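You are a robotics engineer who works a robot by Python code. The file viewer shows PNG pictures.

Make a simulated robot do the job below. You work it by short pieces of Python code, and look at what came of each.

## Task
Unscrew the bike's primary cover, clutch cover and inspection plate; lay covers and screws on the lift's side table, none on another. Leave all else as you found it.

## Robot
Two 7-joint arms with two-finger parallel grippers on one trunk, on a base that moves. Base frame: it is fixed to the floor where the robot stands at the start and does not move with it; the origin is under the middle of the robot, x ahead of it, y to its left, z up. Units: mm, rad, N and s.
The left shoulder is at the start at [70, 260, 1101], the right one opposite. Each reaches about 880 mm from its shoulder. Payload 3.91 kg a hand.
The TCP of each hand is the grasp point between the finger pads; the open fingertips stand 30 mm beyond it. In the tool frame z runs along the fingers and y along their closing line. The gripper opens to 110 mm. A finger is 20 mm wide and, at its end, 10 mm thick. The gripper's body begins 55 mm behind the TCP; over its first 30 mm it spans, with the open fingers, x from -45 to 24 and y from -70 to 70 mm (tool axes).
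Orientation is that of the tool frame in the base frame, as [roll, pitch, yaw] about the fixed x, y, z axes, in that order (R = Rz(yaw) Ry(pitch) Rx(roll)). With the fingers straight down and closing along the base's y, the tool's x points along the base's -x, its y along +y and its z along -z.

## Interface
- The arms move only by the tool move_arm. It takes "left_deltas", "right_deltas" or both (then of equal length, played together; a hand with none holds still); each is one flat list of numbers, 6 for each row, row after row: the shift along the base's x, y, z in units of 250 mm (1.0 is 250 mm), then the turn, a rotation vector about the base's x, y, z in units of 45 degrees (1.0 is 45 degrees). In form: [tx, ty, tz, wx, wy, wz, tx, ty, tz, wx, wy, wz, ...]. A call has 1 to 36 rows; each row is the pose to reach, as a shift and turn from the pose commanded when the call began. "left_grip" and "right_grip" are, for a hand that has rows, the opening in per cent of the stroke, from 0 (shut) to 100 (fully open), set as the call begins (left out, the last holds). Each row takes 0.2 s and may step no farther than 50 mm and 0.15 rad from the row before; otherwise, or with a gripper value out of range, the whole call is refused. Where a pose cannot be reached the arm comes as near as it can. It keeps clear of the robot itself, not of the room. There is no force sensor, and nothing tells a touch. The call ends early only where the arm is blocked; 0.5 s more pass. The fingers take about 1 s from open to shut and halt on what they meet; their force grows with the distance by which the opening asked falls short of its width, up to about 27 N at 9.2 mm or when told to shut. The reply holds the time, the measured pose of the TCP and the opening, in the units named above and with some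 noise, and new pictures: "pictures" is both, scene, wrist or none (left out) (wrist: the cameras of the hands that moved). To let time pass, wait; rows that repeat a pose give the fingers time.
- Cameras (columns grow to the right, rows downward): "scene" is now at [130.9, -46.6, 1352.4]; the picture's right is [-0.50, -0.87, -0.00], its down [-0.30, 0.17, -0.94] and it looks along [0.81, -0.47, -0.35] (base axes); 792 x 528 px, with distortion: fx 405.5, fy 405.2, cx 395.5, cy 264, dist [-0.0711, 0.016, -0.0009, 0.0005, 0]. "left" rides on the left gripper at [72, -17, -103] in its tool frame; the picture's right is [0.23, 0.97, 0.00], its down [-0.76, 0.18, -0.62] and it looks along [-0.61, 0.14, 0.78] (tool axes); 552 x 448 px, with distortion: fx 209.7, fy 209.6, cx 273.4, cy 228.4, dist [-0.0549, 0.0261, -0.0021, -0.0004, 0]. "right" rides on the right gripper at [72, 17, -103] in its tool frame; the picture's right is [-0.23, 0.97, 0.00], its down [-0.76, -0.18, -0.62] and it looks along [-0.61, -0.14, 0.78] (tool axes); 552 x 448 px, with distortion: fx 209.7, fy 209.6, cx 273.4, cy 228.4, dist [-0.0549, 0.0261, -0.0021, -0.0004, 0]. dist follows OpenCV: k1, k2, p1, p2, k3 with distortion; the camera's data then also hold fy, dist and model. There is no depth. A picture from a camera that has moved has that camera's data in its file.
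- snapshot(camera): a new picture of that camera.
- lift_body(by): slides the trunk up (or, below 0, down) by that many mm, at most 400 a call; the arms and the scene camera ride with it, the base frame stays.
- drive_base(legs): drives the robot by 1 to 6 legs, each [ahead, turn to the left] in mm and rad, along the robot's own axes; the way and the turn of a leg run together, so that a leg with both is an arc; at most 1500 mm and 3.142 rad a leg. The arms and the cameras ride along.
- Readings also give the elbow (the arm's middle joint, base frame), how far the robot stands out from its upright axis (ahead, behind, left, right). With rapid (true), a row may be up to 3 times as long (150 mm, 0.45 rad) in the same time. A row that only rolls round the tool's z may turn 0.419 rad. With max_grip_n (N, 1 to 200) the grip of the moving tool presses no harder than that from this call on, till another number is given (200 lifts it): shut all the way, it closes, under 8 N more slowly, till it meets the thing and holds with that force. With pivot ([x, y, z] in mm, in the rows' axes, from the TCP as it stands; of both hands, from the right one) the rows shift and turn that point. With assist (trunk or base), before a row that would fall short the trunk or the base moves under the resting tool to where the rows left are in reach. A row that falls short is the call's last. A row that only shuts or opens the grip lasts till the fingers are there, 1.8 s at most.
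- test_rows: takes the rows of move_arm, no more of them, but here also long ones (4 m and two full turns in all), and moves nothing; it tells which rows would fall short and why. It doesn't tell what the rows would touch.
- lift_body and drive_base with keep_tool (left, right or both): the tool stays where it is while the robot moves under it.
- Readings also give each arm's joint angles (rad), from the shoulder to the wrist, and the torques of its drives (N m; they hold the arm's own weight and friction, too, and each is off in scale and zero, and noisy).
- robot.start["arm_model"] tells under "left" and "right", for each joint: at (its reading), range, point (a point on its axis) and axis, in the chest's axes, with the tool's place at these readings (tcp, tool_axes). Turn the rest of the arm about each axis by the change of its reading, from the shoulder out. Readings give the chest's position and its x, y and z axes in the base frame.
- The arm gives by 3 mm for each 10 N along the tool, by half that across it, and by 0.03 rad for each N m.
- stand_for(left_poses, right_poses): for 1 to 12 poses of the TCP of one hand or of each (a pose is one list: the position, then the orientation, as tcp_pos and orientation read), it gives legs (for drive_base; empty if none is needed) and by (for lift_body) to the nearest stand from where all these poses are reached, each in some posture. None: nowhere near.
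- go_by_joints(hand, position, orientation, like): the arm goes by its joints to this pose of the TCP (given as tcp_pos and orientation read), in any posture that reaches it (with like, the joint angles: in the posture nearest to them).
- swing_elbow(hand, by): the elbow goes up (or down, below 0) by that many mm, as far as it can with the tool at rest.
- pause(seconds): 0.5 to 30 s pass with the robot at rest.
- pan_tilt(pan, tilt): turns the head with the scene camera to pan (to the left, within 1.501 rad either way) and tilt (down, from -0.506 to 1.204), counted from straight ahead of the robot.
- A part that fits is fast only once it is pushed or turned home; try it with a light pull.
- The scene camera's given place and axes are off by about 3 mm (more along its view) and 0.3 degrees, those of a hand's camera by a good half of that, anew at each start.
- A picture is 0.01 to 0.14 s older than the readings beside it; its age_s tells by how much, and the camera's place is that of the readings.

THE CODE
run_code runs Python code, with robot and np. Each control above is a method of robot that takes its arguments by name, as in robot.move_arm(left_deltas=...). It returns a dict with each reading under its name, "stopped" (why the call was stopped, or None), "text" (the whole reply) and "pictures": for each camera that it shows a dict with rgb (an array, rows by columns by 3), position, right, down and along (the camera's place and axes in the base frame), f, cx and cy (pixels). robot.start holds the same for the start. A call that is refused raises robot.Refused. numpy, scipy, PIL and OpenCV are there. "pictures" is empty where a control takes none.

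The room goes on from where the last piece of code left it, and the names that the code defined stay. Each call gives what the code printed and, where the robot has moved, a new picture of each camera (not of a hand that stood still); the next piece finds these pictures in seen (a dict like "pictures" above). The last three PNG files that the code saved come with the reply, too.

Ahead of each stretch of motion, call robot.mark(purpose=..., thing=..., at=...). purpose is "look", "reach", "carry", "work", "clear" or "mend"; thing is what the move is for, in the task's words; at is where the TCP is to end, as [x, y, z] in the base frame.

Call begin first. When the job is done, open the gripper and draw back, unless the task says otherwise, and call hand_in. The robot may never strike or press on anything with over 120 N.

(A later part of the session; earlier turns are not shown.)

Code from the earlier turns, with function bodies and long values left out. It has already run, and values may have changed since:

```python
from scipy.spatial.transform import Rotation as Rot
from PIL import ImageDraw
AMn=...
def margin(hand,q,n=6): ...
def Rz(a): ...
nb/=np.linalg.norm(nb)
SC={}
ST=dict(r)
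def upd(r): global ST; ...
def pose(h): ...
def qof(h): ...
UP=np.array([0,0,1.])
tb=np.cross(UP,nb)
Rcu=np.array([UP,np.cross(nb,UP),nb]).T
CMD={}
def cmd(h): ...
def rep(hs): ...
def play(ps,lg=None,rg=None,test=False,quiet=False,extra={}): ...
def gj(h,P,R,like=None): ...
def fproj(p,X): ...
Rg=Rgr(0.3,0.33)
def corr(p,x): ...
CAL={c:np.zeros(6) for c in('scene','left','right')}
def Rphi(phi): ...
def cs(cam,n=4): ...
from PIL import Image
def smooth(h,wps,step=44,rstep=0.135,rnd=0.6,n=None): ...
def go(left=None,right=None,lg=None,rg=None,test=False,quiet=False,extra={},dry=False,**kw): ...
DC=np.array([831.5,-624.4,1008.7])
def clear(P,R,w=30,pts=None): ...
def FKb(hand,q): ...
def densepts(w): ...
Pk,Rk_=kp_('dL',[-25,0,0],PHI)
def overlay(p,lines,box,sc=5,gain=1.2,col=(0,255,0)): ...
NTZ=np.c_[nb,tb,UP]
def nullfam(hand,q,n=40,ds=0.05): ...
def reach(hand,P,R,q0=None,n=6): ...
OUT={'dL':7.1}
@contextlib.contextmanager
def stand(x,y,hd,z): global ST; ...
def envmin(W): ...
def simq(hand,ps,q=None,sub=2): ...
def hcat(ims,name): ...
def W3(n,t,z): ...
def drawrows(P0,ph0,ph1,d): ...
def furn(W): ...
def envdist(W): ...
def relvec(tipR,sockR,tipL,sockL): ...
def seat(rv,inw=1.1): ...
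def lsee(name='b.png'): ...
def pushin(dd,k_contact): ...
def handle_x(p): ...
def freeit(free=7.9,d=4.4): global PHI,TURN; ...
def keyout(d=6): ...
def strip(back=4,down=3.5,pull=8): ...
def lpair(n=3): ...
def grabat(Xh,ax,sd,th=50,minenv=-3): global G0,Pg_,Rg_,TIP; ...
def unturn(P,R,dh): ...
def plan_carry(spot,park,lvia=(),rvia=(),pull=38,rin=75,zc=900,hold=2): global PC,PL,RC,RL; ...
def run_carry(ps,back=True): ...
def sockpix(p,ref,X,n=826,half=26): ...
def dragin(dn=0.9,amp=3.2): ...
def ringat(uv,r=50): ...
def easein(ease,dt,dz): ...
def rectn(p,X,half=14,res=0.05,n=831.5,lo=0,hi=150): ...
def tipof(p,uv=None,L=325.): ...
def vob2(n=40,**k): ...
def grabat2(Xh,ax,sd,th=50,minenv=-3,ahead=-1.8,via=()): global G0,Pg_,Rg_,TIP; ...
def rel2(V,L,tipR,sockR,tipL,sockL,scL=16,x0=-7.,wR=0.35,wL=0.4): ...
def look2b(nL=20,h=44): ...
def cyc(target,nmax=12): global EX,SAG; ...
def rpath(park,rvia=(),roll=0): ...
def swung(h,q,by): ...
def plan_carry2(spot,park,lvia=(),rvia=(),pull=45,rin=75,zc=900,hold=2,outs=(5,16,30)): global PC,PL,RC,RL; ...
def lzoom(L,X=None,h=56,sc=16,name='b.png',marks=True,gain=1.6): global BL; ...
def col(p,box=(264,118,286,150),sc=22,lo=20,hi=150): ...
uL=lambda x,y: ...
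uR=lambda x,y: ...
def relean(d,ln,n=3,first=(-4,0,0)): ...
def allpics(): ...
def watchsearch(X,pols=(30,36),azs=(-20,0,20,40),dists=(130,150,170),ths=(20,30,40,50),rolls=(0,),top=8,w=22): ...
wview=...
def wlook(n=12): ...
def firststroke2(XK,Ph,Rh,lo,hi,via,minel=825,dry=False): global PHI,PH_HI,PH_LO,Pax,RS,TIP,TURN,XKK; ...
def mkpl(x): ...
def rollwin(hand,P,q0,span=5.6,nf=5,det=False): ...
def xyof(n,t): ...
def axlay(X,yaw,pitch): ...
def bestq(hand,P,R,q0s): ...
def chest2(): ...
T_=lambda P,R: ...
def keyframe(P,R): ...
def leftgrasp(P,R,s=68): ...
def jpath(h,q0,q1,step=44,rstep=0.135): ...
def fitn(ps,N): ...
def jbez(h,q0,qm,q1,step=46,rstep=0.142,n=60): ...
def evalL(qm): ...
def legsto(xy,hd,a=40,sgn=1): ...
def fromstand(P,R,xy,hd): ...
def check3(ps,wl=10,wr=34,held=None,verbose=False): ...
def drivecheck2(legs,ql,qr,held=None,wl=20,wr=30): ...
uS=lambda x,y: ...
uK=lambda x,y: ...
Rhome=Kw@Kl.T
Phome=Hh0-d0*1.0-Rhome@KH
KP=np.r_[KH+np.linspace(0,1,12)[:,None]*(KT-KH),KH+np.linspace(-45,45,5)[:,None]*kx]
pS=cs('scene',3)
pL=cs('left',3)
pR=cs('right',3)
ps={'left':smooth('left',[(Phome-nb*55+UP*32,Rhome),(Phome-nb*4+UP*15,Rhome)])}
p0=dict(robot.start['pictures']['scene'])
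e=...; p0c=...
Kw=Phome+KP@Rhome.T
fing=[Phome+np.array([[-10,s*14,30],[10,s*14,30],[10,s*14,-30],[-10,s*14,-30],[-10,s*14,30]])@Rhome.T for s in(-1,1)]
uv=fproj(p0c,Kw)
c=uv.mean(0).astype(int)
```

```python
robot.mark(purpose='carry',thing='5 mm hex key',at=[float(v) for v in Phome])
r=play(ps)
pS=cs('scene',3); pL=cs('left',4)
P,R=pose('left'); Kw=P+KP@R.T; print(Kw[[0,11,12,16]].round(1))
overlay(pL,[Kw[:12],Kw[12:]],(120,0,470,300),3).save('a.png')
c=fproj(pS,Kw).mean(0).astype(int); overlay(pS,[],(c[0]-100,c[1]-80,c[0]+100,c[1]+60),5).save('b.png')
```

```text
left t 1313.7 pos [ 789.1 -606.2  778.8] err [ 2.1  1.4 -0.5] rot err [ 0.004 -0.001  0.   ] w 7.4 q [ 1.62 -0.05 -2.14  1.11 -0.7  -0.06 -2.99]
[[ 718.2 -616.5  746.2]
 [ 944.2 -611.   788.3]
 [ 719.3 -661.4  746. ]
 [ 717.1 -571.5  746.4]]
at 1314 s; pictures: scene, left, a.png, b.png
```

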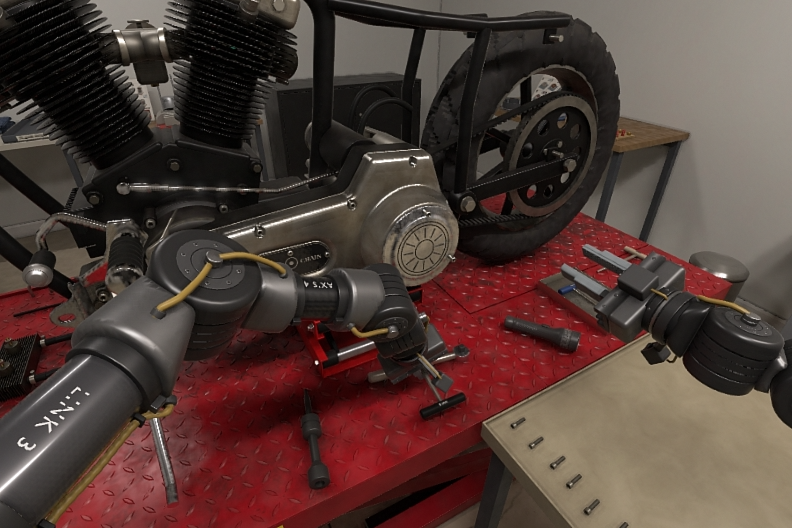

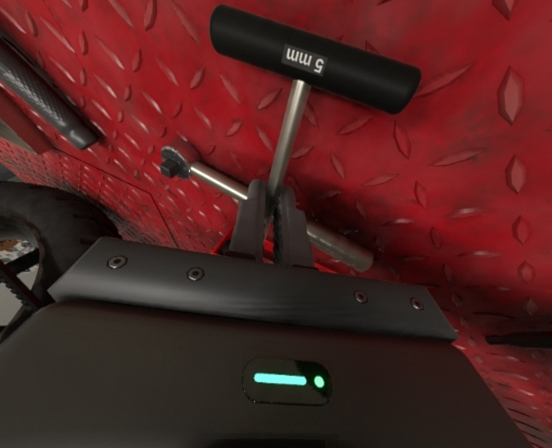

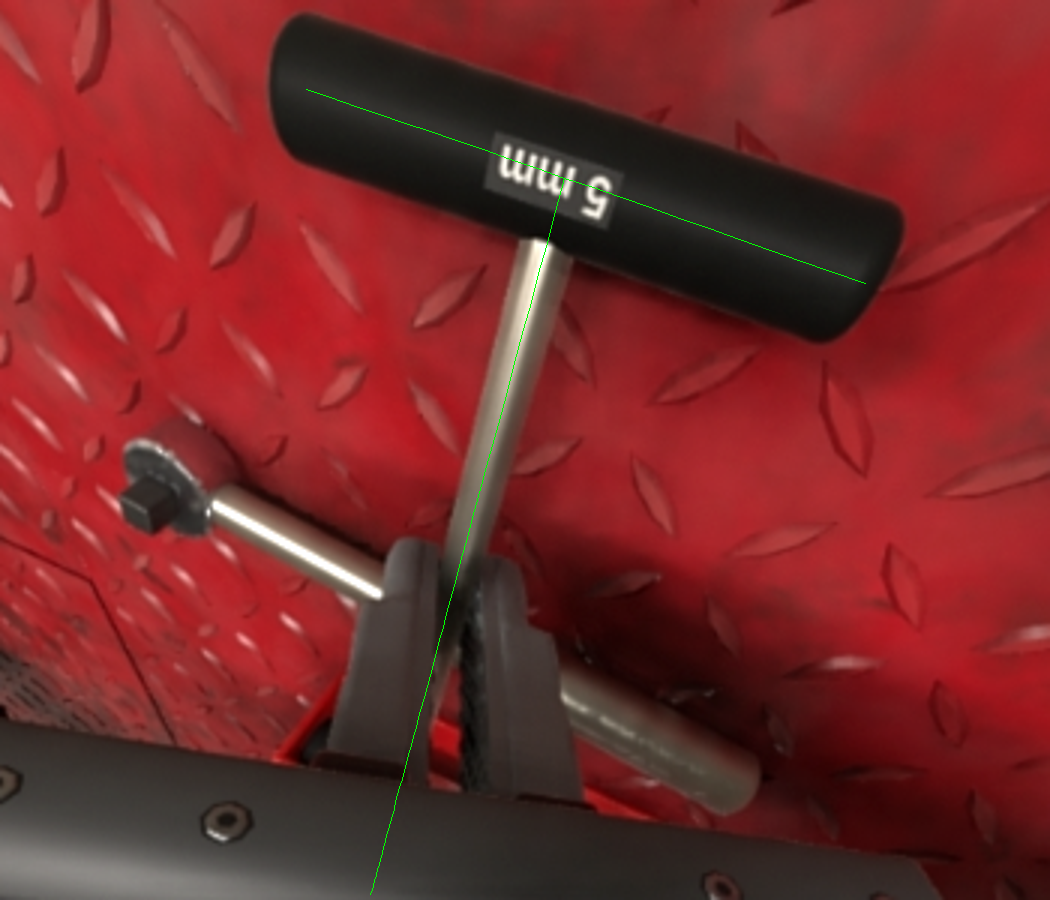

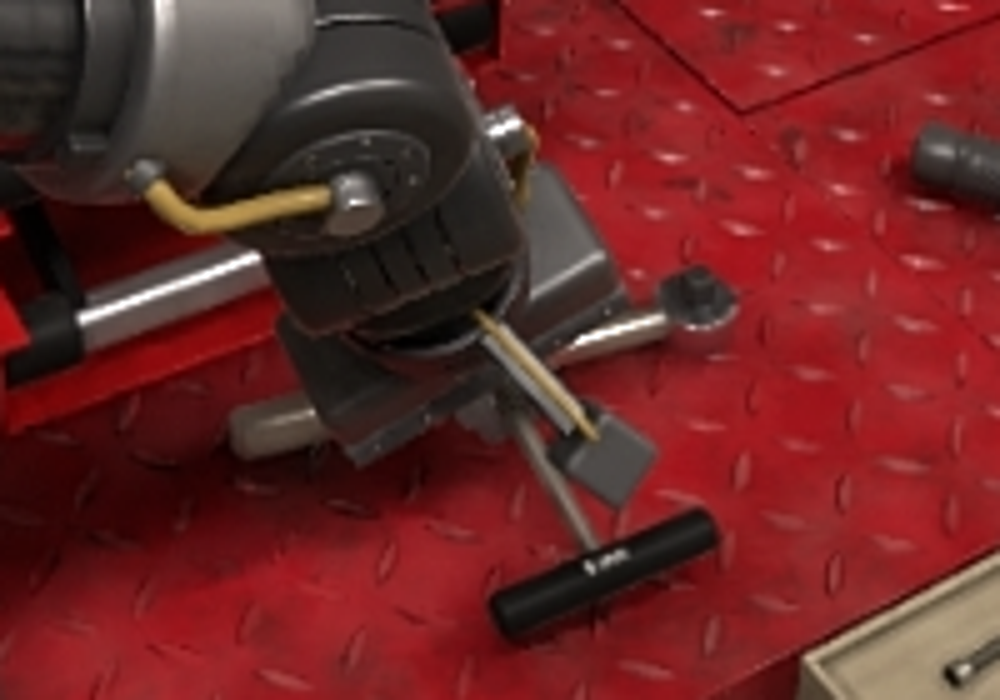

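```python
P,R=cmd('left'); PH=P+np.array([1.0,0,-14.3])
Rh2=Rot.from_rotvec(R[:,2]*0.02).as_matrix()@R
ps={'left':[(P+(PH-P)*s,R) for s in(0.55,0.88,1.0)]}
r=play(ps,test=True)
if 'every row' in r['text']:
    r=play(ps)
    pL=cs('left',4); P,R=pose('left'); Kw=P+KP@R.T; print(Kw[[0,11,12,16]].round(1))
    overlay(pL,[Kw[:12],Kw[12:]],(120,0,470,300),3).save('a.png')
    print(ST['left_joint torques'])
```

```text
every row is in reach
left t 1314.6 pos [ 790.5 -605.8  765.4] err [2.5 1.8 0.4] rot err [0.004 0.    0.001] w 7.4 q [ 1.59 -0.06 -2.15  1.08 -0.68 -0.06 -3.  ]
[[ 719.6 -616.1  732.9]
 [ 945.6 -610.4  774.7]
 [ 720.7 -661.1  732.7]
 [ 718.4 -571.2  733. ]]
[24.61, -0.85, 4.28, -1.98, 0.83, -0.44, -0.03]
at 1315 s; pictures: scene, left, a.png
```

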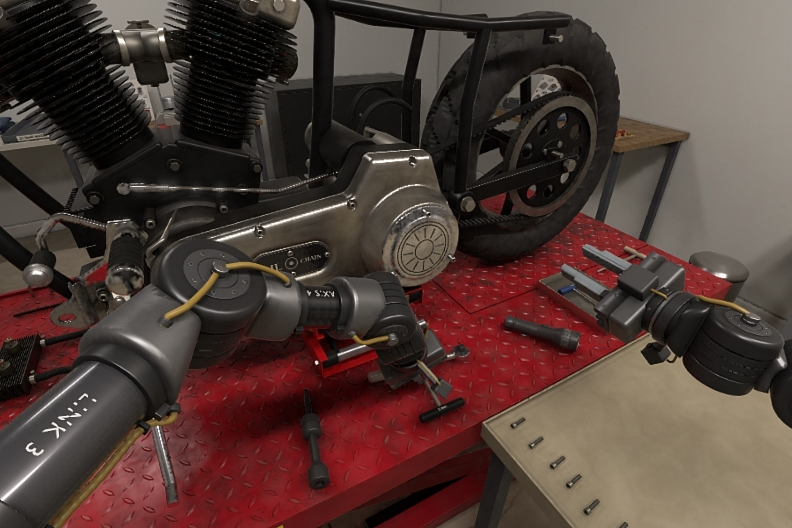

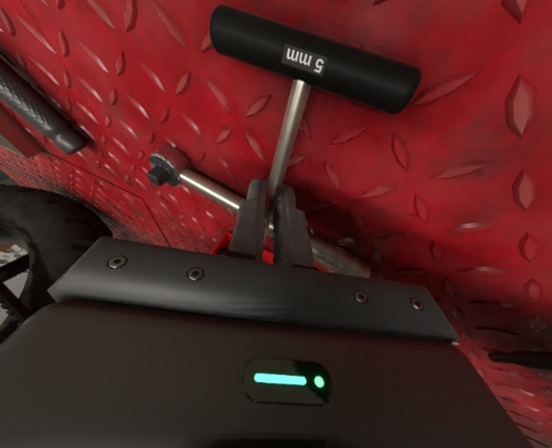

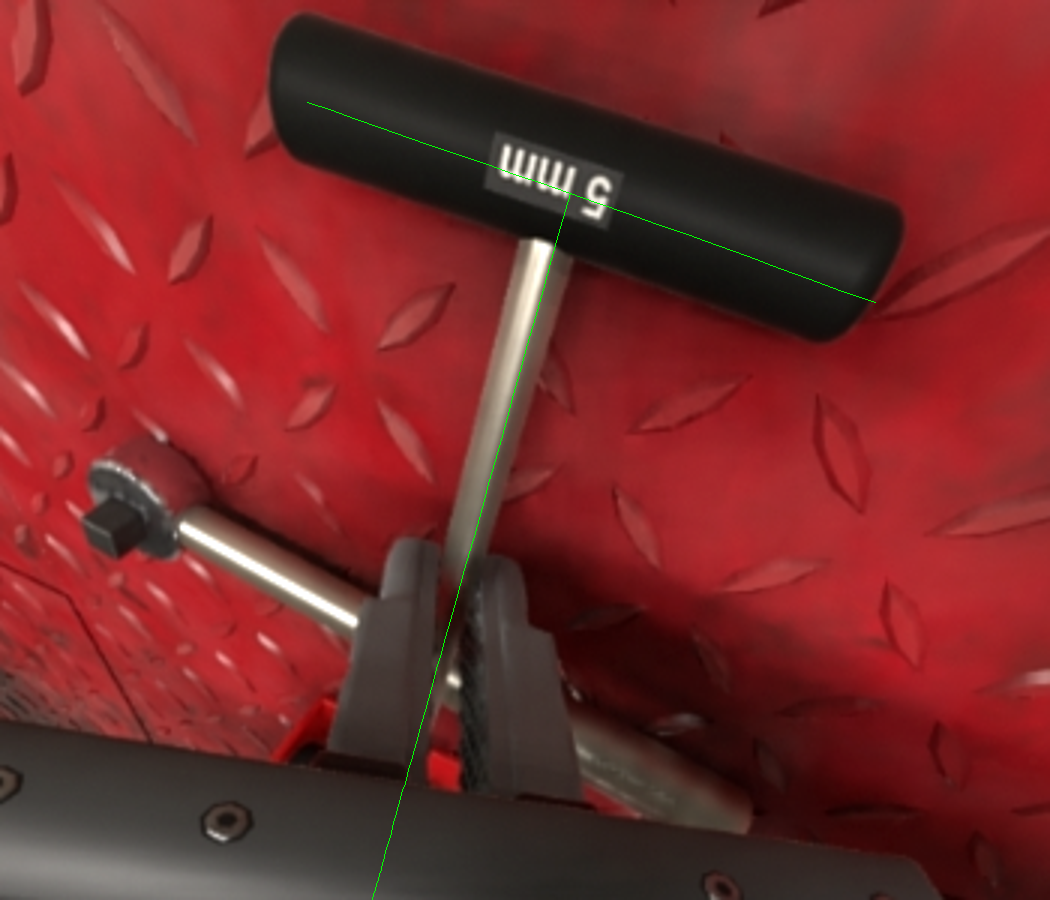

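```python
print({k:(v@NTZ).round(1) for k,v in SC.items()}); print(OUT, (DC@NTZ).round(1)); print(Rcu.round(2))
HD={k:SC[k]+nb*(759.5-SC[k]@nb) for k in('dL','dR','dT')}
for k in HD:
    print(k,'right',rollwin('right',HD[k]-nb*24,qof('right'),det=True))
seeds=[[1.2,0.1,-1.6,1.4,0,-0.8,0],[1.5,0,-1.8,1.2,0,-1,0],[1.3,0.0,-1.5,1.0,-0.5,-1.2,1],[1.6,-0.1,-2.0,1.3,-0.5,-0.8,-1]]
for s in seeds:
    print('left dT',rollwin('left',HD['dT']-nb*24,np.array(s),det=True), rollwin('left',HD['dT']-nb*24,np.array(s),span=4.2))
```

```text
{'topmid': array([ 829.4, -454.9, 1077.1]), 'plL': array([ 822.1, -434.8, 1012.2]), 'plR': array([ 822.2, -552.3, 1012.2]), 'plT': array([ 822.1, -493.7, 1031.1]), 'plB': array([ 822. , -493.8,  993.6]), 'botmid': array([ 830.8, -584.1,  927.3]), 'botfront': array([ 828.7, -433.6,  937.2]), 'front': array([ 829.9, -301.1, 1001.3]), 'topcorner': array([ 829.1, -600.8, 1088.5]), 'toprear': array([ 829.1, -710.4, 1141.1]), 'dT': array([ 766.8, -702.3, 1075.9]), 'dL': array([ 767.4, -646.4,  974.8]), 'dR': array([ 766.5, -760.1,  975.7]), 'rear': array([ 829.2, -778. , 1055.5]), 'c1': array([ 767. , -732.2, 1008.7]), 'c2': array([ 767. , -672.3, 1008.5]), 'c3': array([ 766.8, -702.2,  978.8]), 'c4': array([ 766.9, -702.2, 1038.6]), 'botrear': array([ 829.2, -750. ,  934. ])}
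{'dL': 7.1, 'dT': 7.2, 'dR': 7.3} [ 767.  -702.1 1008.7]
[[ 0.   0.1  1. ]
 [ 0.  -1.   0.1]
 [ 1.   0.   0. ]]
dL right (0.21, -0.05, 0.29, 31, array([ 1.323,  0.37 , -1.754,  1.711,  0.497, -0.749, -0.938]))
dR right (0.29, -1.1, 0.29, 51, array([ 1.209,  0.539, -1.479,  1.593,  0.25 , -0.454, -0.918]))
dT right (0.44, -1.1, 0.44, 73, array([ 1.376,  0.49 , -1.414,  1.752,  0.04 , -0.699, -0.777]))
left dT (0.06, -3.2, 0.06, 207, array([ 1.493, -0.219, -1.396,  1.07 , -0.657, -1.881, -2.025])) (0.12, -2.85, 0.12, 214)
left dT (0.04, -3.55, 0.04, 199, array([ 1.494, -0.214, -1.409,  1.078, -0.617, -1.88 , -2.055])) (0.12, -2.5, 0.12, 219)
left dT (0.05, -3.55, 0.05, 200, array([ 1.494, -0.216, -1.404,  1.075, -0.631, -1.88 , -2.045])) (0.12, -2.5, 0.12, 220)
left dT (0.06, -3.2, 0.06, 207, array([ 1.493, -0.219, -1.397,  1.069, -0.654, -1.881, -2.027])) (0.12, -2.85, 0.12, 214)
at 1315 s; pictures: none, as the robot has not moved
```

```python
def Ryaw(yaw,phi=0,pitch=0): return Rz(yaw)@Rot.from_rotvec(tb*pitch).as_matrix()@Rphi(phi)
q_now=qof('left'); res=[]
for yaw in(-40,-50,-60):
  for ntz in((700,-480,990),(680,-480,1000),(700,-460,980)):
    P=W3(*ntz); R=Ryaw(np.radians(yaw),0.0)
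    P0,R0=cmd('left')
    wp=[(P0-R0[:,2]*45-nb*5,R0),(P0-R0[:,2]*90-nb*70+tb*10,Rot.from_rotvec(0.2*Rot.from_matrix(R@R0.T).as_rotvec()).as_matrix()@R0),(P,R)]
    ps={'left':smooth('left',wp)}; print(yaw,ntz,end=' '); check3(ps,wl=22)
```

```text
-40 (700, -480, 990) rows 22 {'arms': 162.0, 'envL': 11.0, 'envR': 181.0, 'forearms': -12.0, 'furn': 40.0, 'mgL': -0.52, 'mgR': 0.46} qL [ 0.76  0.38 -1.31  2.33  1.54 -0.94 -3.53] qR [ 1.57  1.08 -1.87  2.05  0.33 -0.41  0.88]
-40 (680, -480, 1000) rows 22 {'arms': 162.0, 'envL': 11.0, 'envR': 181.0, 'forearms': -12.0, 'furn': 14.0, 'mgL': -0.81, 'mgR': 0.46} qL [ 0.68  0.25 -1.19  2.4   1.62 -0.93 -3.82] qR [ 1.57  1.08 -1.87  2.05  0.33 -0.41  0.88]
-40 (700, -460, 980) rows 22 {'arms': 162.0, 'envL': 11.0, 'envR': 181.0, 'forearms': -12.0, 'furn': 36.0, 'mgL': -0.48, 'mgR': 0.46} qL [ 0.72  0.45 -1.31  2.37  1.5  -0.91 -3.48] qR [ 1.57  1.08 -1.87  2.05  0.33 -0.41  0.88]
-50 (700, -480, 990) rows 21 {'arms': 162.0, 'envL': 12.0, 'envR': 181.0, 'forearms': -15.0, 'furn': 99.0, 'mgL': 0.07, 'mgR': 0.46} qL [ 0.89  0.66 -1.43  2.32  1.02 -0.95 -2.83] qR [ 1.57  1.08 -1.87  2.05  0.33 -0.41  0.88]
-50 (680, -480, 1000) rows 21 {'arms': 162.0, 'envL': 12.0, 'envR': 181.0, 'forearms': -14.0, 'furn': 66.0, 'mgL': -0.08, 'mgR': 0.46} qL [ 0.79  0.56 -1.33  2.39  1.13 -0.99 -3.08] qR [ 1.57  1.08 -1.87  2.05  0.33 -0.41  0.88]
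-50 (700, -460, 980) rows 21 {'arms': 162.0, 'envL': 12.0, 'envR': 181.0, 'forearms': -15.0, 'furn': 100.0, 'mgL': 0.07, 'mgR': 0.46} qL [ 0.86  0.72 -1.45  2.36  1.03 -0.9  -2.82] qR [ 1.57  1.08 -1.87  2.05  0.33 -0.41  0.88]
-60 (700, -480, 990) rows 20 {'arms': 162.0, 'envL': 12.0, 'envR': 181.0, 'forearms': -18.0, 'furn': 138.0, 'mgL': 0.07, 'mgR': 0.46} qL [ 1.05  0.84 -1.53  2.29  0.61 -0.79 -2.31] qR [ 1.57  1.08 -1.87  2.05  0.33 -0.41  0.88]
-60 (680, -480, 1000) rows 20 {'arms': 162.0, 'envL': 12.0, 'envR': 181.0, 'forearms': -17.0, 'furn': 141.0, 'mgL': 0.07, 'mgR': 0.46} qL [ 1.01  0.8  -1.5   2.36  0.66 -0.86 -2.41] qR [ 1.57  1.08 -1.87  2.05  0.33 -0.41  0.88]
-60 (700, -460, 980) rows 20 {'arms': 162.0, 'envL': 12.0, 'envR': 181.0, 'forearms': -17.0, 'furn': 129.0, 'mgL': 0.07, 'mgR': 0.46} qL [ 1.02  0.89 -1.55  2.32  0.65 -0.74 -2.33] qR [ 1.57  1.08 -1.87  2.05  0.33 -0.41  0.88]
at 1315 s; pictures: none, as the robot has not moved
```

```python
def evalq(h,q,w=20):
    P,R,p=FKb(h,q); fa=min(envmin(np.linspace(p[3],p[5],7)).min()-62,envmin(np.linspace(p[2],p[3],5)).min()-70)
    return margin(h,q,7),fa,min(furn(p[3:6]).min()-70,999)
def famopt(h,P,R,seeds,w=20):
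    b=None
    for s in seeds:
        q=reach(h,P,R,np.array(s,float))
        if q is None: continue
        for f in nullfam(h,q,n=14,ds=0.12):
            m,fa,fu=evalq(h,f,w); sc=min(m,fa/120,fu/150)
            if b is None or sc>b[0]: b=(round(sc,2),round(m,2),int(fa),int(fu),f.round(2))
    return b
seedsL=[[1.49,-0.22,-1.40,1.07,-0.66,-1.88,-1.0],[1.3,0.3,-1.6,1.6,0,-1.0,-1.0]]
for yaw in(0,-20,-35,-50,-65):
    for pitch in(0,20):
        R=Ryaw(np.radians(yaw),0,np.radians(pitch)); tip=W3(772,-630,985); P=tip-R[:,2]*30
        print(yaw,pitch,famopt('left',P,R,seedsL), famopt('left',P-nb*50+tb*110,R,seedsL))
q=np.array([1.49,-0.22,-1.40,1.07,-0.66,-1.88,-1.0]); print((FKb('left',q)[2]@NTZ).round(), evalq('left',q))
```

```text
0 0 (np.float64(0.02), np.float64(0.02), 39, 174, array([ 1.41,  0.01, -1.68,  1.43, -0.2 , -1.99, -1.2 ])) None
0 20 (np.float64(0.04), np.float64(0.04), 57, 194, array([ 1.27,  0.02, -1.3 ,  1.47, -0.1 , -1.97, -1.57])) None
-20 0 (np.float64(0.17), np.float64(0.17), 26, 147, array([ 1.68,  0.  , -2.39,  1.62,  1.12, -1.81, -1.87])) None
-20 20 (np.float64(0.29), np.float64(0.29), 52, 167, array([ 1.19,  0.19, -1.21,  1.73, -0.15, -1.72, -1.71])) (np.float64(0.03), np.float64(0.03), 32, 206, array([ 1.31,  0.41, -1.53,  2.18,  0.27, -1.98, -1.81]))
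-35 0 (np.float64(0.19), np.float64(0.19), 26, 170, array([ 1.74,  0.07, -2.03,  1.74, -1.28, -1.48,  0.18])) (np.float64(0.22), np.float64(0.22), 28, 176, array([ 1.86,  0.31, -2.33,  2.25, -0.17, -1.79, -0.69]))
-35 20 (np.float64(0.42), np.float64(0.46), 50, 155, array([ 1.13,  0.23, -0.92,  1.79, -1.01, -1.45, -1.21])) (np.float64(0.24), np.float64(0.24), 31, 84, array([ 0.88,  0.43, -0.94,  2.28, -0.06, -1.68, -2.1 ]))
-50 0 (np.float64(0.49), np.float64(0.66), 59, 130, array([ 1.18,  0.47, -1.59,  1.85,  0.67, -0.93, -2.25])) (np.float64(0.24), np.float64(0.25), 29, 170, array([ 1.9 ,  0.25, -2.32,  2.27, -1.22, -1.72,  0.36]))
-50 20 (np.float64(0.36), np.float64(0.66), 43, 148, array([ 1.1 ,  0.37, -0.91,  1.86, -0.76, -1.12, -1.54])) (np.float64(0.22), np.float64(0.22), 27, 245, array([ 1.5 ,  0.61, -1.39,  2.29, -1.22, -1.12, -0.54]))
-65 0 (np.float64(0.43), np.float64(0.68), 52, 151, array([ 1.1 ,  0.59, -1.36,  1.83,  0.22, -0.57, -2.03])) (np.float64(0.31), np.float64(0.31), 55, 146, array([ 1.5 ,  0.79, -2.14,  2.21,  0.84, -0.67, -2.09]))
-65 20 (np.float64(0.32), np.float64(0.63), 38, 126, array([ 1.01,  0.4 , -0.72,  1.81, -0.83, -0.78, -1.75])) (np.float64(0.28), np.float64(0.28), 40, 150, array([ 1.  ,  0.69, -0.76,  2.23, -0.98, -0.78, -1.36]))
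[[ 307. -186. 1112.]
 [ 345. -124. 1112.]
 [ 426. -203. 1103.]
 [ 596. -408. 1088.]
 [ 568. -639. 1112.]
 [ 545. -702. 1073.]
 [ 600. -702. 1073.]] (np.float64(0.1271300000000002), np.float64(110.41271437625522), np.float64(262.95677350102227))
at 1315 s; pictures: none, as the robot has not moved
```

```python
def seqeval(h,ps,q=None,w=20):
    Q=simq(h,ps,q); E=np.array([evalq(h,x) for x in Q]); return Q,E
Rpin=Ryaw(np.radians(-68),0,np.radians(18)); tip=W3(772,-618,1040); Ppin=tip-Rpin[:,2]*30
print(Rpin.round(2), famopt('left',Ppin,Rpin,seedsL))
P0,R0=cmd('left'); rng=np.random.default_rng(0); out=[]
for it in range(60):
    Pw=Ppin-Rpin[:,2]*rng.uniform(70,120)-nb*rng.uniform(20,70)+UP*rng.uniform(-50,10)
    f=rng.uniform(0.1,0.6); Rm=Rot.from_rotvec(f*Rot.from_matrix(Rpin@R0.T).as_rotvec()).as_matrix()@R0
    Pm=P0-R0[:,2]*rng.uniform(70,130)-nb*rng.uniform(40,110)-tb*rng.uniform(0,60)
    wp=[(P0-R0[:,2]*40-nb*8,R0),(Pm,Rm),(Pw,Rpin)]
    ps=smooth('left',wp); ps2=ps+[(Pw+(Ppin-Pw)*s,Rpin) for s in(0.33,0.66,1)]
    Q,E=seqeval('left',ps2); out.append((min(E[4:,0].min(),E[:,1].min()/120),E[4:,0].min(),E[:,1].min(),E[:,2].min(),len(ps),Q[-4],Q[-1],wp))
out.sort(key=lambda x:-x[0])
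for o in out[:6]: print(np.round(o[:5],2),o[5].round(2),o[6].round(2),(o[7][2][0]@NTZ).round())
```

```text
[[ 0.14 -0.89  0.44]
 [-0.27 -0.46 -0.84]
 [ 0.95  0.   -0.31]] (np.float64(0.19), np.float64(0.28), 22, 117, array([ 0.98,  0.26, -0.36,  1.81, -1.19, -0.79, -1.77]))
[ -0.22   0.23 -26.55 144.33  20.  ] [ 1.79  0.79 -1.56  2.28 -0.66 -0.67 -0.97] [ 1.63  0.64 -1.57  1.87 -0.43 -0.54 -1.3 ] [ 685. -506. 1085.]
[ -0.23   0.21 -27.01 143.73  19.  ] [ 1.79  0.79 -1.56  2.31 -0.67 -0.7  -0.95] [ 1.62  0.64 -1.56  1.87 -0.43 -0.54 -1.31] [ 677. -505. 1080.]
[ -0.23   0.12 -27.03 144.01  19.  ] [ 1.77  0.81 -1.59  2.39 -0.66 -0.78 -0.94] [ 1.62  0.64 -1.56  1.87 -0.43 -0.54 -1.31] [ 659. -491. 1063.]
[ -0.23   0.24 -27.1  144.44  19.  ] [ 1.73  0.81 -1.55  2.27 -0.61 -0.68 -1.05] [ 1.62  0.64 -1.56  1.87 -0.44 -0.54 -1.31] [ 691. -504. 1070.]
[ -0.23   0.27 -27.11 144.97  20.  ] [ 1.67  0.83 -1.56  2.24 -0.53 -0.68 -1.15] [ 1.62  0.64 -1.56  1.87 -0.44 -0.54 -1.31] [ 701. -506. 1054.]
[ -0.23   0.19 -27.12 144.42  19.  ] [ 1.67  0.78 -1.58  2.32 -0.56 -0.8  -1.08] [ 1.62  0.64 -1.56  1.87 -0.44 -0.54 -1.31] [ 669. -510. 1042.]
at 1315 s; pictures: none, as the robot has not moved
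```

```python
import time
t0=time.time()
Rp2=Ryaw(np.radians(-68),0,np.radians(8)); Pp2=W3(772,-618,1035)-Rp2[:,2]*30
for (n_,t_,hd,z_) in[(149,-309,-0.446,1110),(80,-330,-0.446,1110),(80,-330,-0.3,1110),(100,-380,-0.3,1110),(149,-309,-0.446,1030),(100,-360,-0.4,1180)]:
    with stand(*xyof(n_,t_),hd,z_):
        a=famopt('left',Pp2,Rp2,seedsL[1:]); 
        w=[rollwin('right',HD[k]-nb*24,qof('right'),nf=3) for k in('dR','dL','dT')]
    print(n_,t_,hd,z_,a,w,round(time.time()-t0))
```

```text
149 -309 -0.446 1110 (np.float64(0.23), np.float64(0.64), 27, 112, array([ 0.95,  0.46, -0.68,  1.87, -0.6 , -0.66, -1.92])) [(0.29, -1.1, 0.29, 51), (0.21, -1.1, 0.21, 30), (0.45, -1.1, 0.45, 73)] 1
80 -330 -0.446 1110 (np.float64(0.32), np.float64(0.82), 38, 129, array([ 0.99,  0.51, -0.64,  1.69, -0.61, -0.46, -1.98])) [(0.28, -1.1, 0.28, 67), (0.11, -0.05, 0.11, 63), (0.19, -1.45, 0.19, 102)] 2
80 -330 -0.3 1110 (np.float64(0.38), np.float64(0.7), 45, 135, array([ 1.06,  0.3 , -0.7 ,  1.51, -0.61, -0.4 , -2.09])) [(0.36, -1.1, 0.39, 54), (0.26, -1.1, 0.3, 38), (0.41, -1.1, 0.41, 77)] 3
100 -380 -0.3 1110 (np.float64(0.33), np.float64(0.8), 39, 133, array([ 1.03,  0.45, -0.73,  1.71, -0.62, -0.41, -1.95])) [(0.28, -0.4, 0.35, 41), (0.13, -0.05, 0.16, 20), (0.31, -0.4, 0.31, 56)] 4
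149 -309 -0.446 1030 (np.float64(0.18), np.float64(0.65), 21, 115, array([ 1.21,  0.5 , -0.77,  1.87, -0.76, -0.65, -1.63])) [(0.24, -0.75, 0.34, 36), (-0.01, -1.45, 0.03, -1), (0.39, -1.45, 0.41, 58)] 4
100 -360 -0.4 1180 (np.float64(0.24), np.float64(0.77), 28, 176, array([ 0.9 ,  0.58, -0.83,  1.75, -0.38, -0.39, -2.04])) [(0.35, -0.75, 0.35, 88), (0.18, -0.4, 0.18, 86), (0.26, -0.4, 0.26, 113)] 5
at 1315 s; pictures: none, as the robot has not moved
```

```python
def why(h,q):
    p=FKb(h,q)[2]; D=envdist(np.r_[np.linspace(p[3],p[5],7),np.linspace(p[2],p[3],5)]); return min(D,key=lambda k:D[k].min())
for yaw,pitch in((-68,-5),(-68,10),(-68,30),(-68,40),(-63,35)):
    R=Ryaw(np.radians(yaw),0,np.radians(pitch)); a=np.radians(max(pitch,10)); tip=W3(772,-659+45*np.cos(a),1025+45*np.sin(a)); P=tip-R[:,2]*30
    q=reach('left',P,R,np.array([1.3,0.5,-1.5,1.8,0,-0.6,-1.5])); F=nullfam('left',q,n=20,ds=0.2)
    print(yaw,pitch)
    for f in F[::3]: print('   ',f.round(2),np.round(evalq('left',f),2),(FKb('left',f)[2][3]@NTZ).round(),why('left',f))
```

```text
-68 -5
    [ 0.64 -0.36  0.42  1.81 -1.14 -0.75 -2.8 ] [ 0.05 42.31 79.31] [ 485. -349.  840.] deck
    [ 0.59 -0.08  0.05  1.84 -0.84 -0.62 -2.62] [ 0.32 16.66 28.19] [ 531. -270.  815.] deck
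    [ 0.63  0.21 -0.31  1.87 -0.52 -0.54 -2.43] [ 0.57  0.82 14.95] [ 589. -193.  829.] kick
    [ 0.78  0.45 -0.69  1.88 -0.21 -0.49 -2.25] [ 0.64 25.8  64.14] [ 645. -136.  879.] kick
    [ 1.    0.6  -1.1   1.88  0.08 -0.49 -2.08] [  0.64  42.84 132.41] [ 687. -108.  947.] peg
    [ 1.28  0.66 -1.54  1.87  0.34 -0.51 -1.93] [  0.64  17.49 179.62] [ 713. -104. 1020.] peg
    [ 1.55  0.62 -1.98  1.86  0.59 -0.55 -1.78] [  0.59 -14.73 184.49] [ 724. -123. 1093.] peg
    [ 1.79  0.49 -2.41  1.84  0.85 -0.63 -1.62] [  0.16 -29.96 190.86] [ 719. -164. 1164.] peg
-68 10
    [ 0.79 -0.26  0.36  1.8  -1.44 -1.02 -2.38] [ 0.03 56.62 72.44] [ 541. -346.  875.] bulge
    [ 0.77  0.02 -0.01  1.84 -1.16 -0.86 -2.2 ] [ 0.31  7.39 46.88] [ 592. -266.  862.] kick
    [ 0.85  0.3  -0.38  1.87 -0.87 -0.74 -2.  ] [ 0.59  9.61 76.44] [ 647. -191.  891.] kick
    [ 1.02  0.52 -0.78  1.89 -0.59 -0.65 -1.82] [  0.63  14.61 138.48] [ 690. -137.  953.] peg
    [ 1.27  0.65 -1.21  1.9  -0.34 -0.61 -1.65] [  0.61  -9.3  213.45] [ 715. -110. 1028.] peg
    [ 1.56  0.67 -1.65  1.9  -0.1  -0.59 -1.5 ] [  0.61 -25.69 256.06] [ 724. -106. 1105.] peg
    [ 1.84  0.61 -2.09  1.9   0.14 -0.59 -1.34] [  0.47 -18.8  256.05] [ 718. -125. 1182.] peg
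    [ 2.06  0.44 -2.51  1.9   0.41 -0.62 -1.17] [  0.06   4.03 256.05] [ 694. -169. 1255.] peg
-68 30
    [ 1.27  0.33 -0.62  1.68 -1.37 -0.67 -1.41] [  0.09 -23.18 212.98] [ 703. -217. 1028.] peg
    [ 1.47  0.49 -1.03  1.72 -1.09 -0.5  -1.27] [  0.38 -30.28 276.25] [ 721. -174. 1091.] peg
    [ 1.71  0.55 -1.46  1.76 -0.81 -0.39 -1.13] [  0.65  -2.13 342.52] [ 720. -152. 1163.] peg
    [ 1.97  0.52 -1.89  1.78 -0.53 -0.31 -0.98] [  0.68  33.21 342.52] [ 703. -151. 1236.] peg
    [ 2.2   0.4  -2.3   1.79 -0.23 -0.26 -0.81] [  0.27  56.39 342.52] [ 668. -173. 1304.] face
-68 40
    [ 1.52  0.35 -0.91  1.53 -1.39 -0.46 -1.26] [  0.08 -22.21 297.56] [ 712. -222. 1113.] peg
    [ 1.73  0.44 -1.33  1.59 -1.11 -0.27 -1.12] [  0.36  15.43 360.65] [ 713. -192. 1176.] peg
    [ 1.96  0.44 -1.74  1.63 -0.82 -0.13 -0.97] [  0.65  55.28 380.36] [ 697. -180. 1243.] face
    [ 2.18  0.37 -2.15  1.66 -0.5  -0.04 -0.8 ] [  0.42  55.28 380.36] [ 665. -189. 1306.] face
    [ 2.35  0.21 -2.53  1.68 -0.15  0.   -0.61] [  0.04  55.28 380.36] [ 619. -219. 1357.] face
-63 35
    [ 1.39  0.31 -0.75  1.63 -1.46 -0.67 -1.21] [  0.01 -26.32 254.96] [ 707. -231. 1070.] peg
    [ 1.6   0.44 -1.17  1.68 -1.17 -0.49 -1.08] [  0.29 -10.08 320.07] [ 717. -193. 1135.] peg
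    [ 1.85  0.48 -1.59  1.72 -0.9  -0.36 -0.93] [  0.57  33.81 361.99] [ 709. -175. 1207.] peg
    [ 2.09  0.42 -2.    1.74 -0.6  -0.26 -0.78] [  0.56  68.74 361.99] [ 682. -178. 1278.] face
    [ 2.3   0.28 -2.4   1.76 -0.28 -0.2  -0.6 ] [  0.16  68.74 361.99] [ 637. -205. 1340.] face
at 1315 s; pictures: none, as the robot has not moved
```

```python
Rpin=Ryaw(np.radians(-67),0,np.radians(36)); tip=W3(772,-623,1051); Ppin=tip-Rpin[:,2]*30
P0,R0=cmd('left'); rng=np.random.default_rng(1); out=[]
for it in range(70):
    Pw=Ppin-Rpin[:,2]*rng.uniform(60,110)-nb*rng.uniform(20,60)+UP*rng.uniform(-20,30)
    f=rng.uniform(0.0,0.6); Rm=Rot.from_rotvec(f*Rot.from_matrix(Rpin@R0.T).as_rotvec()).as_matrix()@R0
    Pm=P0+UP*rng.uniform(90,260)-nb*rng.uniform(70,140)+tb*rng.uniform(-20,70)
    wp=[(P0-R0[:,2]*40-nb*8,R0),(Pm,Rm),(Pw,Rpin)]
    ps=smooth('left',wp); ps2=ps+[(Pw+(Ppin-Pw)*s,Rpin) for s in(0.33,0.66,1)]
    Q,E=seqeval('left',ps2); out.append((min(E[4:,0].min(),E[:,1].min()/120),E[4:,0].min(),E[:,1].min(),E[:-3,1].min(),len(ps),Q[-4],Q[-1],wp,E))
out.sort(key=lambda x:-x[0])
for o in out[:6]: print(np.round(o[:5],2),o[5].round(2),o[6].round(2),(o[7][1][0]@NTZ).round(),(o[7][2][0]@NTZ).round())
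print(out[0][8].round(2))
```

```text
[ 0.26  0.41 31.64 33.18 21.  ] [ 2.03  0.59 -1.54  2.08 -1.06 -0.28 -0.65] [ 1.85  0.49 -1.6   1.69 -0.86 -0.27 -1.01] [ 599. -614.  964.] [ 679. -529. 1119.]
[ 0.24  0.39 29.16 34.29 20.  ] [ 2.04  0.62 -1.48  1.97 -1.08 -0.18 -0.77] [ 1.83  0.49 -1.57  1.68 -0.88 -0.28 -1.03] [ 633. -639.  919.] [ 708. -525. 1150.]
[ 0.24  0.43 29.   33.06 21.  ] [ 1.95  0.59 -1.52  2.01 -1.03 -0.31 -0.75] [ 1.83  0.49 -1.57  1.68 -0.88 -0.28 -1.03] [ 628. -630.  951.] [ 699. -542. 1101.]
[ 0.24  0.43 28.94 30.91 20.  ] [ 1.96  0.58 -1.52  2.02 -1.04 -0.31 -0.74] [ 1.83  0.49 -1.56  1.68 -0.88 -0.28 -1.03] [ 622. -629.  926.] [ 696. -541. 1103.]
[ 0.24  0.39 28.68 34.73 21.  ] [ 2.    0.56 -1.5   2.   -1.08 -0.27 -0.71] [ 1.83  0.49 -1.56  1.68 -0.88 -0.28 -1.03] [ 626. -641.  919.] [ 689. -546. 1126.]
[ 0.24  0.42 28.36 33.62 21.  ] [ 1.94  0.56 -1.52  2.04 -1.05 -0.35 -0.7 ] [ 1.83  0.49 -1.56  1.68 -0.89 -0.28 -1.03] [ 637. -625. 1025.] [ 684. -548. 1091.]
[[  0.08  34.11 146.51]
 [  0.18  33.18 176.63]
 [  0.3   40.06 206.88]
 [  0.42  52.91 237.65]
 [  0.5   70.36 269.28]
 [  0.46  89.9  301.09]
 [  0.44  96.2  319.33]
 [  0.45  92.96 327.16]
 [  0.45  88.82 334.9 ]
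 [  0.46  84.88 342.49]
 [  0.46  80.92 349.9 ]
 [  0.46  78.79 357.1 ]
 [  0.47  78.4  364.05]
 [  0.47  79.56 370.78]
 [  0.47  79.91 377.31]
 [  0.46  81.18 383.71]
 [  0.46  83.57 390.04]
 [  0.45  86.89 396.34]
 [  0.44  90.98 402.7 ]
 [  0.43  95.71 409.17]
 [  0.41 101.   415.85]
 [  0.47  74.02 399.18]
 [  0.54  50.51 382.51]
 [  0.61  31.64 365.34]]
at 1315 s; pictures: none, as the robot has not moved
```

```python
wpL=out[0][7]; PwL=wpL[-1][0]
PhR=HD['dR']-nb*(24+30); PHI=4.45
Pr,Rr=cmd('right')
ps=go(left=wpL,right=[(Pr+(PhR-Pr)*0.5,Rphi(3.55)),(PhR,Rphi(PHI))],dry=True)
ps['left']=[cmd('left')]*3+ps['left']; ps['right']=[cmd('right')]*3+ps['right']
check3(ps,wl=24,wr=24)
q=check3.Q['right'][-1]
def spinsim(h,q,P,ph0,ph1,dist=30):
    rows=[(P-nb*dist*(1-s),Rphi(ph0)) for s in(0.5,1)]+drawrows(P,ph0,ph1,1.2); Q=simq(h,rows,q)
    E=np.array([evalq(h,x) for x in Q]); print('spin: mg %.2f forearm %d furn %d'%tuple(E.min(0)),Q[1].round(2),Q[-1].round(2)); return Q
for by in(0,40,-40): spinsim('right',swung('right',q,by) if by else q,HD['dR']-nb*24,PHI,PHI-5.5)
```

```text
rows 24 {'arms': 99.0, 'envL': -18.0, 'envR': 24.0, 'forearms': 36.0, 'furn': 116.0, 'mgL': 0.0, 'mgR': 0.45} qL [ 2.03  0.59 -1.54  2.08 -1.06 -0.28 -0.65] qR [ 1.26  0.61 -1.59  1.71  0.33 -0.5   2.56]
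spin: mg -0.71 forearm 140 furn 166 [ 1.27  0.54 -1.58  1.59  0.3  -0.46  2.59] [ 1.95 -0.14 -3.28  1.52  0.98 -1.01 -1.75]
spin: mg -1.00 forearm 140 furn 166 [ 1.4   0.53 -1.81  1.58  0.41 -0.49  2.71] [ 1.93 -0.35 -3.56  1.53  0.94 -1.17 -1.4 ]
spin: mg -0.44 forearm 140 furn 165 [ 1.14  0.53 -1.35  1.6   0.19 -0.44  2.47] [ 1.91  0.05 -3.    1.53  0.92 -0.86 -2.01]
at 1315 s; pictures: none, as the robot has not moved
```

```python
def startq(h,P,q1,ph0,dist=30):
    q1=reach(h,P,Rphi(1.0),q1); q=simq(h,[(P,Rphi(a)) for a in np.linspace(1,ph0,12)[1:]],q1)[-1]
    return simq(h,[(P-nb*dist*s,Rphi(ph0)) for s in(0.5,1)],q)[-1]
PG=HD['dR']-nb*24
w=rollwin('right',PG,qof('right'),span=5.2,det=True); print(w)
PHI=w[1]+5.25; qs=startq('right',PG,w[4],PHI); print(PHI,qs.round(2),(FKb('right',qs)[2][3]@NTZ).round())
spinsim('right',qs,PG,PHI,PHI-5.2)
E=np.array([evalq('right',qof('right')+(qs-qof('right'))*s) for s in np.linspace(0,1,12)]); print(E.min(0).round(2))
print(min(clear(*FKb('right',qof('right')+(qs-qof('right'))*s)[:2],pts=densepts(34)*[1,-1,1])[0] for s in np.linspace(0,1,12)))
robot.mark(purpose='clear',thing='5 mm hex key',at=[float(v) for v in PwL])
P0,R0=cmd('left')
psl=smooth('left',wpL)
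r=play({'left':[(P0-UP*0.8,R0),(P0-UP*1.2,R0),(P0-UP*1.2,R0)]+psl},lg=24)
pS=cs('scene',3); c=fproj(pS,Phome+KP@Rhome.T).mean(0).astype(int)
overlay(pS,[(Phome+KP@Rhome.T)[:12],(Phome+KP@Rhome.T)[12:]],(c[0]-70,c[1]-55,c[0]+70,c[1]+45),7).save('a.png')
```

```text
(0.39, -0.4, 0.39, 74, array([ 1.38 ,  0.535, -1.772,  1.586,  0.388, -0.488, -0.762]))
4.85 [ 0.73  0.38 -0.64  1.71 -0.2  -0.48  2.48] [ 231. -807.  862.]
spin: mg 0.40 forearm 67 furn 69 [ 0.78  0.32 -0.66  1.6  -0.19 -0.44  2.46] [ 1.6   0.47 -2.17  1.58  0.57 -0.56 -1.89]
[ 0.46 63.66 65.66]
24.3
left t 1320.3 pos [ 727.5 -459.8 1118. ] err [ 0.6  1.  -1.2] rot err [-0.002 -0.     0.001] w 23.7 q [ 2.02  0.6  -1.52  2.08 -1.07 -0.28 -0.66]
at 1320 s; pictures: scene, left, a.png
```

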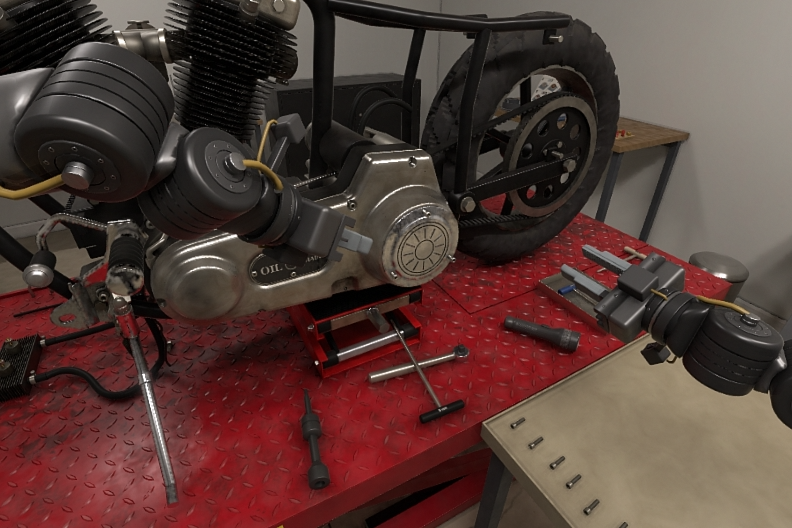

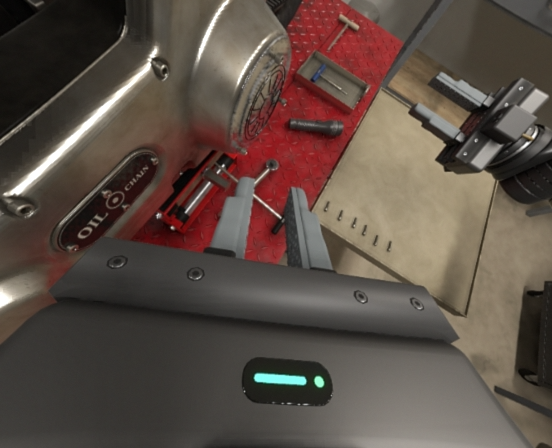

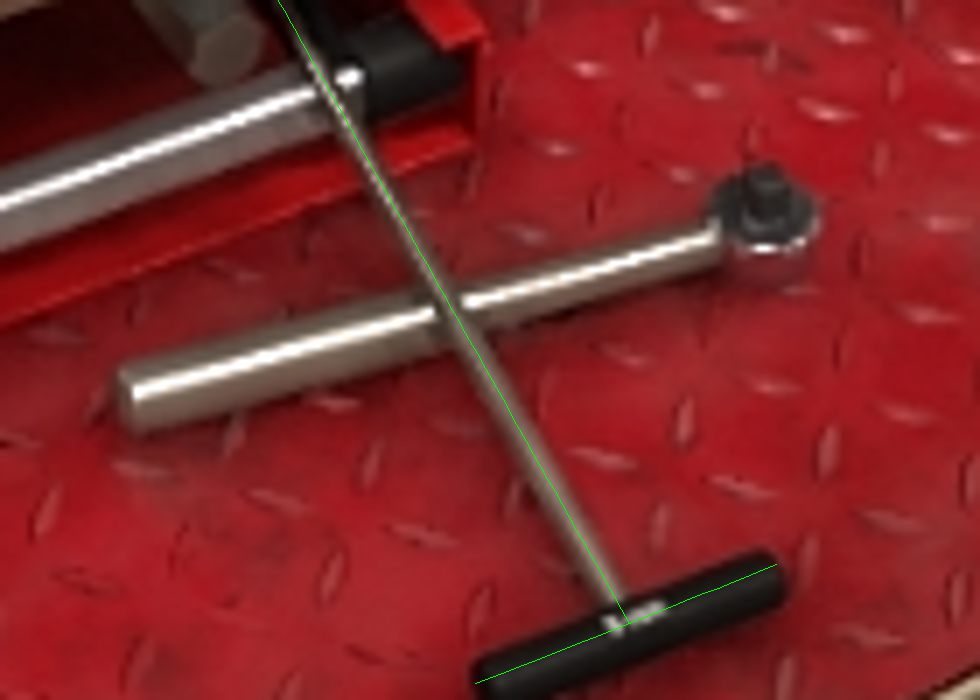

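```python
robot.mark(purpose='reach',thing='clutch cover screw (rear)',at=[float(v) for v in PG])
r=gj('right',PG-nb*30,Rphi(PHI),like=qs)
pR=cs('right',8); pL=cs('left',4)
def ring(X,r,n=24): a=np.linspace(0,2*np.pi,n); return X+r*(np.cos(a)[:,None]*tb+np.sin(a)[:,None]*UP)
def headview(p,X,half=14,res=0.05,hi=200,r=4.76,marks=True):
    I=wview(p,X,half=half,res=res,n=X@nb,hi=hi); d=ImageDraw.Draw(I); c=half/res
    if marks:
        for k in range(-int(half)//2*2,int(half)+1,2): d.line([(c+k/res,0),(c+k/res,12 if k else 40)],fill=(0,255,0)); d.line([(0,c+k/res),(12 if k else 40,c+k/res)],fill=(0,255,0))
        for a in np.arange(0,360,30): d.arc([c-r/res,c-r/res,c+r/res,c+r/res],a,a+8,fill=(0,255,0))
    return I
hcat([headview(pR,HD['dR']),overlay(pR,[],(210,90,350,230),4)],'a.png')
```

```text
right t 1323.0 pos [ 776.2 -686.7  976.4] err [0.3 1.4 0.7] rot err [0.    0.003 0.001] w 33.9 q [ 1.09  0.6  -1.32  1.71  0.19 -0.48  2.84]
at 1323 s; pictures: scene, right, a.png
```

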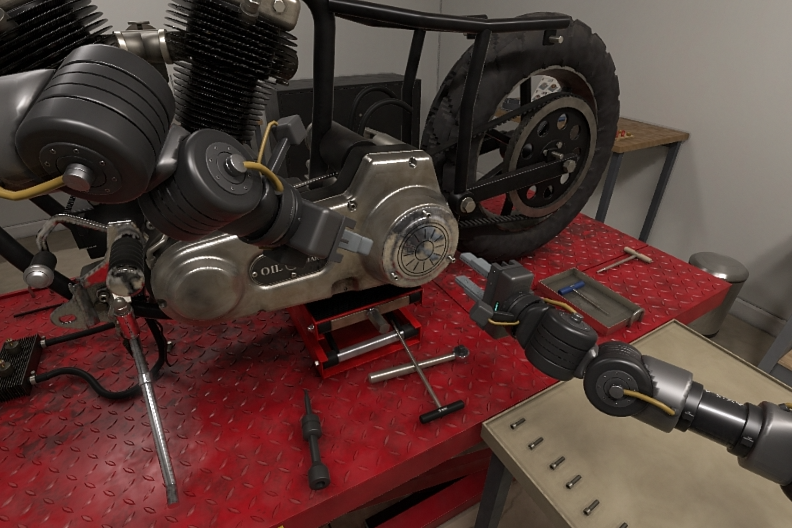

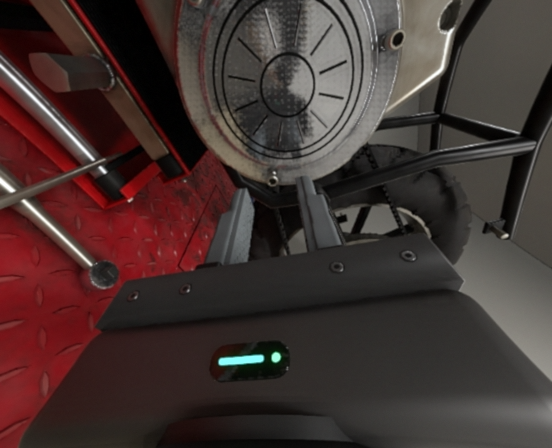

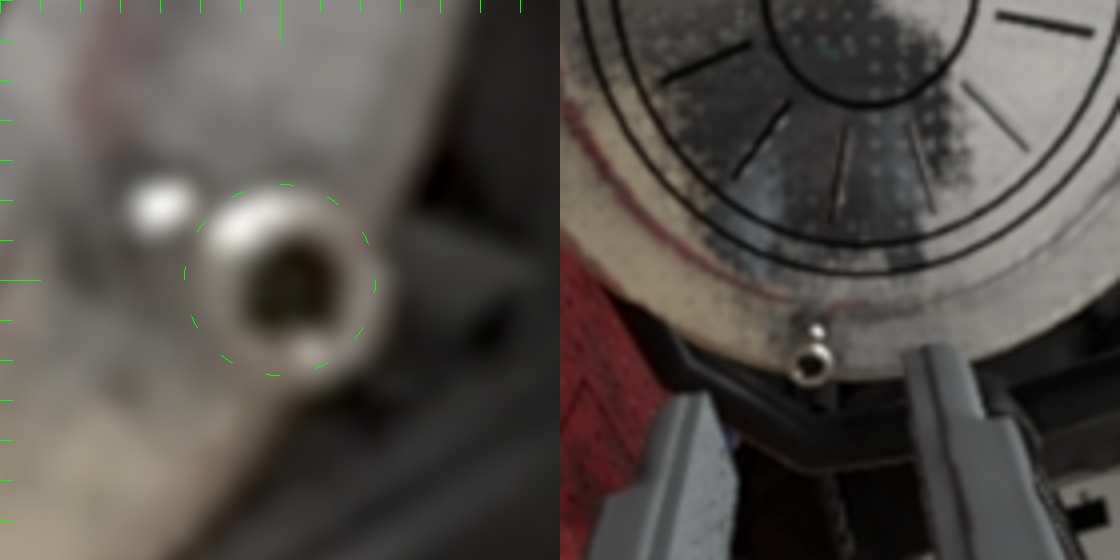

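```python
q=qof('right')
for by in(0,-40,-70,-100):
    q2=swung('right',q,by) if by else q; print(by,(FKb('right',q2)[2][3]@NTZ).round(),end=' '); spinsim('right',q2,PG,PHI,PHI-5.2)
for sp in (3.6,4.0,4.4): spinsim('right',q,PG,PHI,PHI-sp)
```

```text
0 [ 232. -882.  969.] spin: mg -0.30 forearm 140 furn 164 [ 1.12  0.53 -1.32  1.6   0.18 -0.44  2.85] [ 1.88  0.15 -2.86  1.54  0.88 -0.79 -1.44]
-40 [ 228. -862.  927.] spin: mg -0.02 forearm 130 furn 132 [ 0.97  0.48 -1.07  1.6   0.05 -0.43  2.71] [ 1.78  0.31 -2.58  1.56  0.76 -0.68 -1.64]
-70 [ 227. -843.  901.] spin: mg 0.16 forearm 104 furn 106 [ 0.89  0.43 -0.9   1.6  -0.04 -0.43  2.61] [ 1.71  0.39 -2.41  1.57  0.69 -0.62 -1.76]
-100 [ 232. -812.  868.] spin: mg 0.38 forearm 72 furn 74 [ 0.79  0.34 -0.69  1.6  -0.17 -0.44  2.48] [ 1.6   0.46 -2.19  1.58  0.59 -0.57 -1.89]
spin: mg 0.16 forearm 140 furn 164 [ 1.12  0.53 -1.32  1.6   0.18 -0.44  2.85] [ 1.69  0.4  -2.36  1.57  0.67 -0.61 -0.18]
spin: mg 0.08 forearm 140 furn 164 [ 1.12  0.53 -1.32  1.6   0.18 -0.44  2.85] [ 1.75  0.35 -2.48  1.56  0.72 -0.65 -0.51]
spin: mg -0.04 forearm 140 furn 164 [ 1.12  0.53 -1.32  1.6   0.18 -0.44  2.85] [ 1.8   0.29 -2.61  1.56  0.78 -0.69 -0.82]
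at 1323 s; pictures: none, as the robot has not moved
```

```python
def kin(h,n=12):
    Ps=[];Rs=[]
    for i in range(n):
        r=robot.snapshot(camera=h); Ps.append(r[h+'_tcp_pos']); Rs.append(r[h+'_orientation'])
    return np.mean(Ps,0),Rot.from_euler('xyz',Rs).mean().as_matrix()
Xs=HD['dR']-tb*0.6-UP*0.3
r=upd(robot.swing_elbow(hand='right',by=-85)); rep(['right'])
Pk,Rk=kin('right'); e=Pk-cmd('right')[0]; print('offset',(e@NTZ).round(2))
CMD['right']=(Pk,cmd('right')[1])
pR=cs('right',8); hcat([headview(pR,Xs)],'a.png')
spinsim('right',qof('right'),PG,PHI,PHI-5.2);
```

```text
right t 1324.2 pos [ 776.2 -686.7  976.5] err [0.3 1.4 0.8] rot err [-0.001  0.002  0.   ] w 33.9 q [ 0.82  0.46 -0.82  1.72 -0.09 -0.48  2.58]
Traceback (most recent call last):
  File "code410", line 8, in <module>
    Pk,Rk=kin('right'); e=Pk-cmd('right')[0]; print('offset',(e@NTZ).round(2))
          ~~~^^^^^^^^^
  File "code410", line 4, in kin
    r=robot.snapshot(camera=h); Ps.append(r[h+'_tcp_pos']); Rs.append(r[h+'_orientation'])
                                          ~^^^^^^^^^^^^^^
KeyError: 'right_tcp_pos'
at 1324 s; pictures: scene
```

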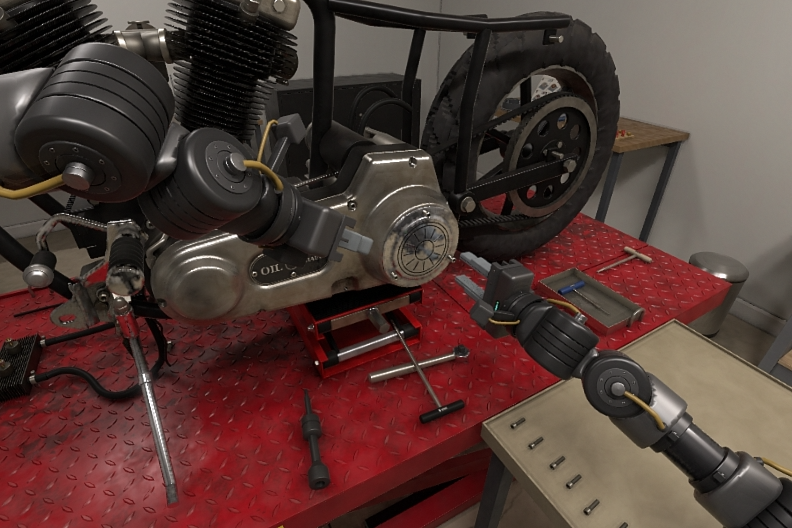

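```python
r=robot.snapshot(camera='right'); print([k for k in r]); print(r['text'][:600])
print(CAL['right'],CAL['left'])
```

```text
['stopped', 'text', 'taken', 'pictures']
taken
[-0.244  0.089 -3.973 -0.004  0.001 -0.001] [ 1.974 -0.318  2.006  0.001  0.001  0.005]
at 1324 s; pictures: none, as the robot has not moved
```

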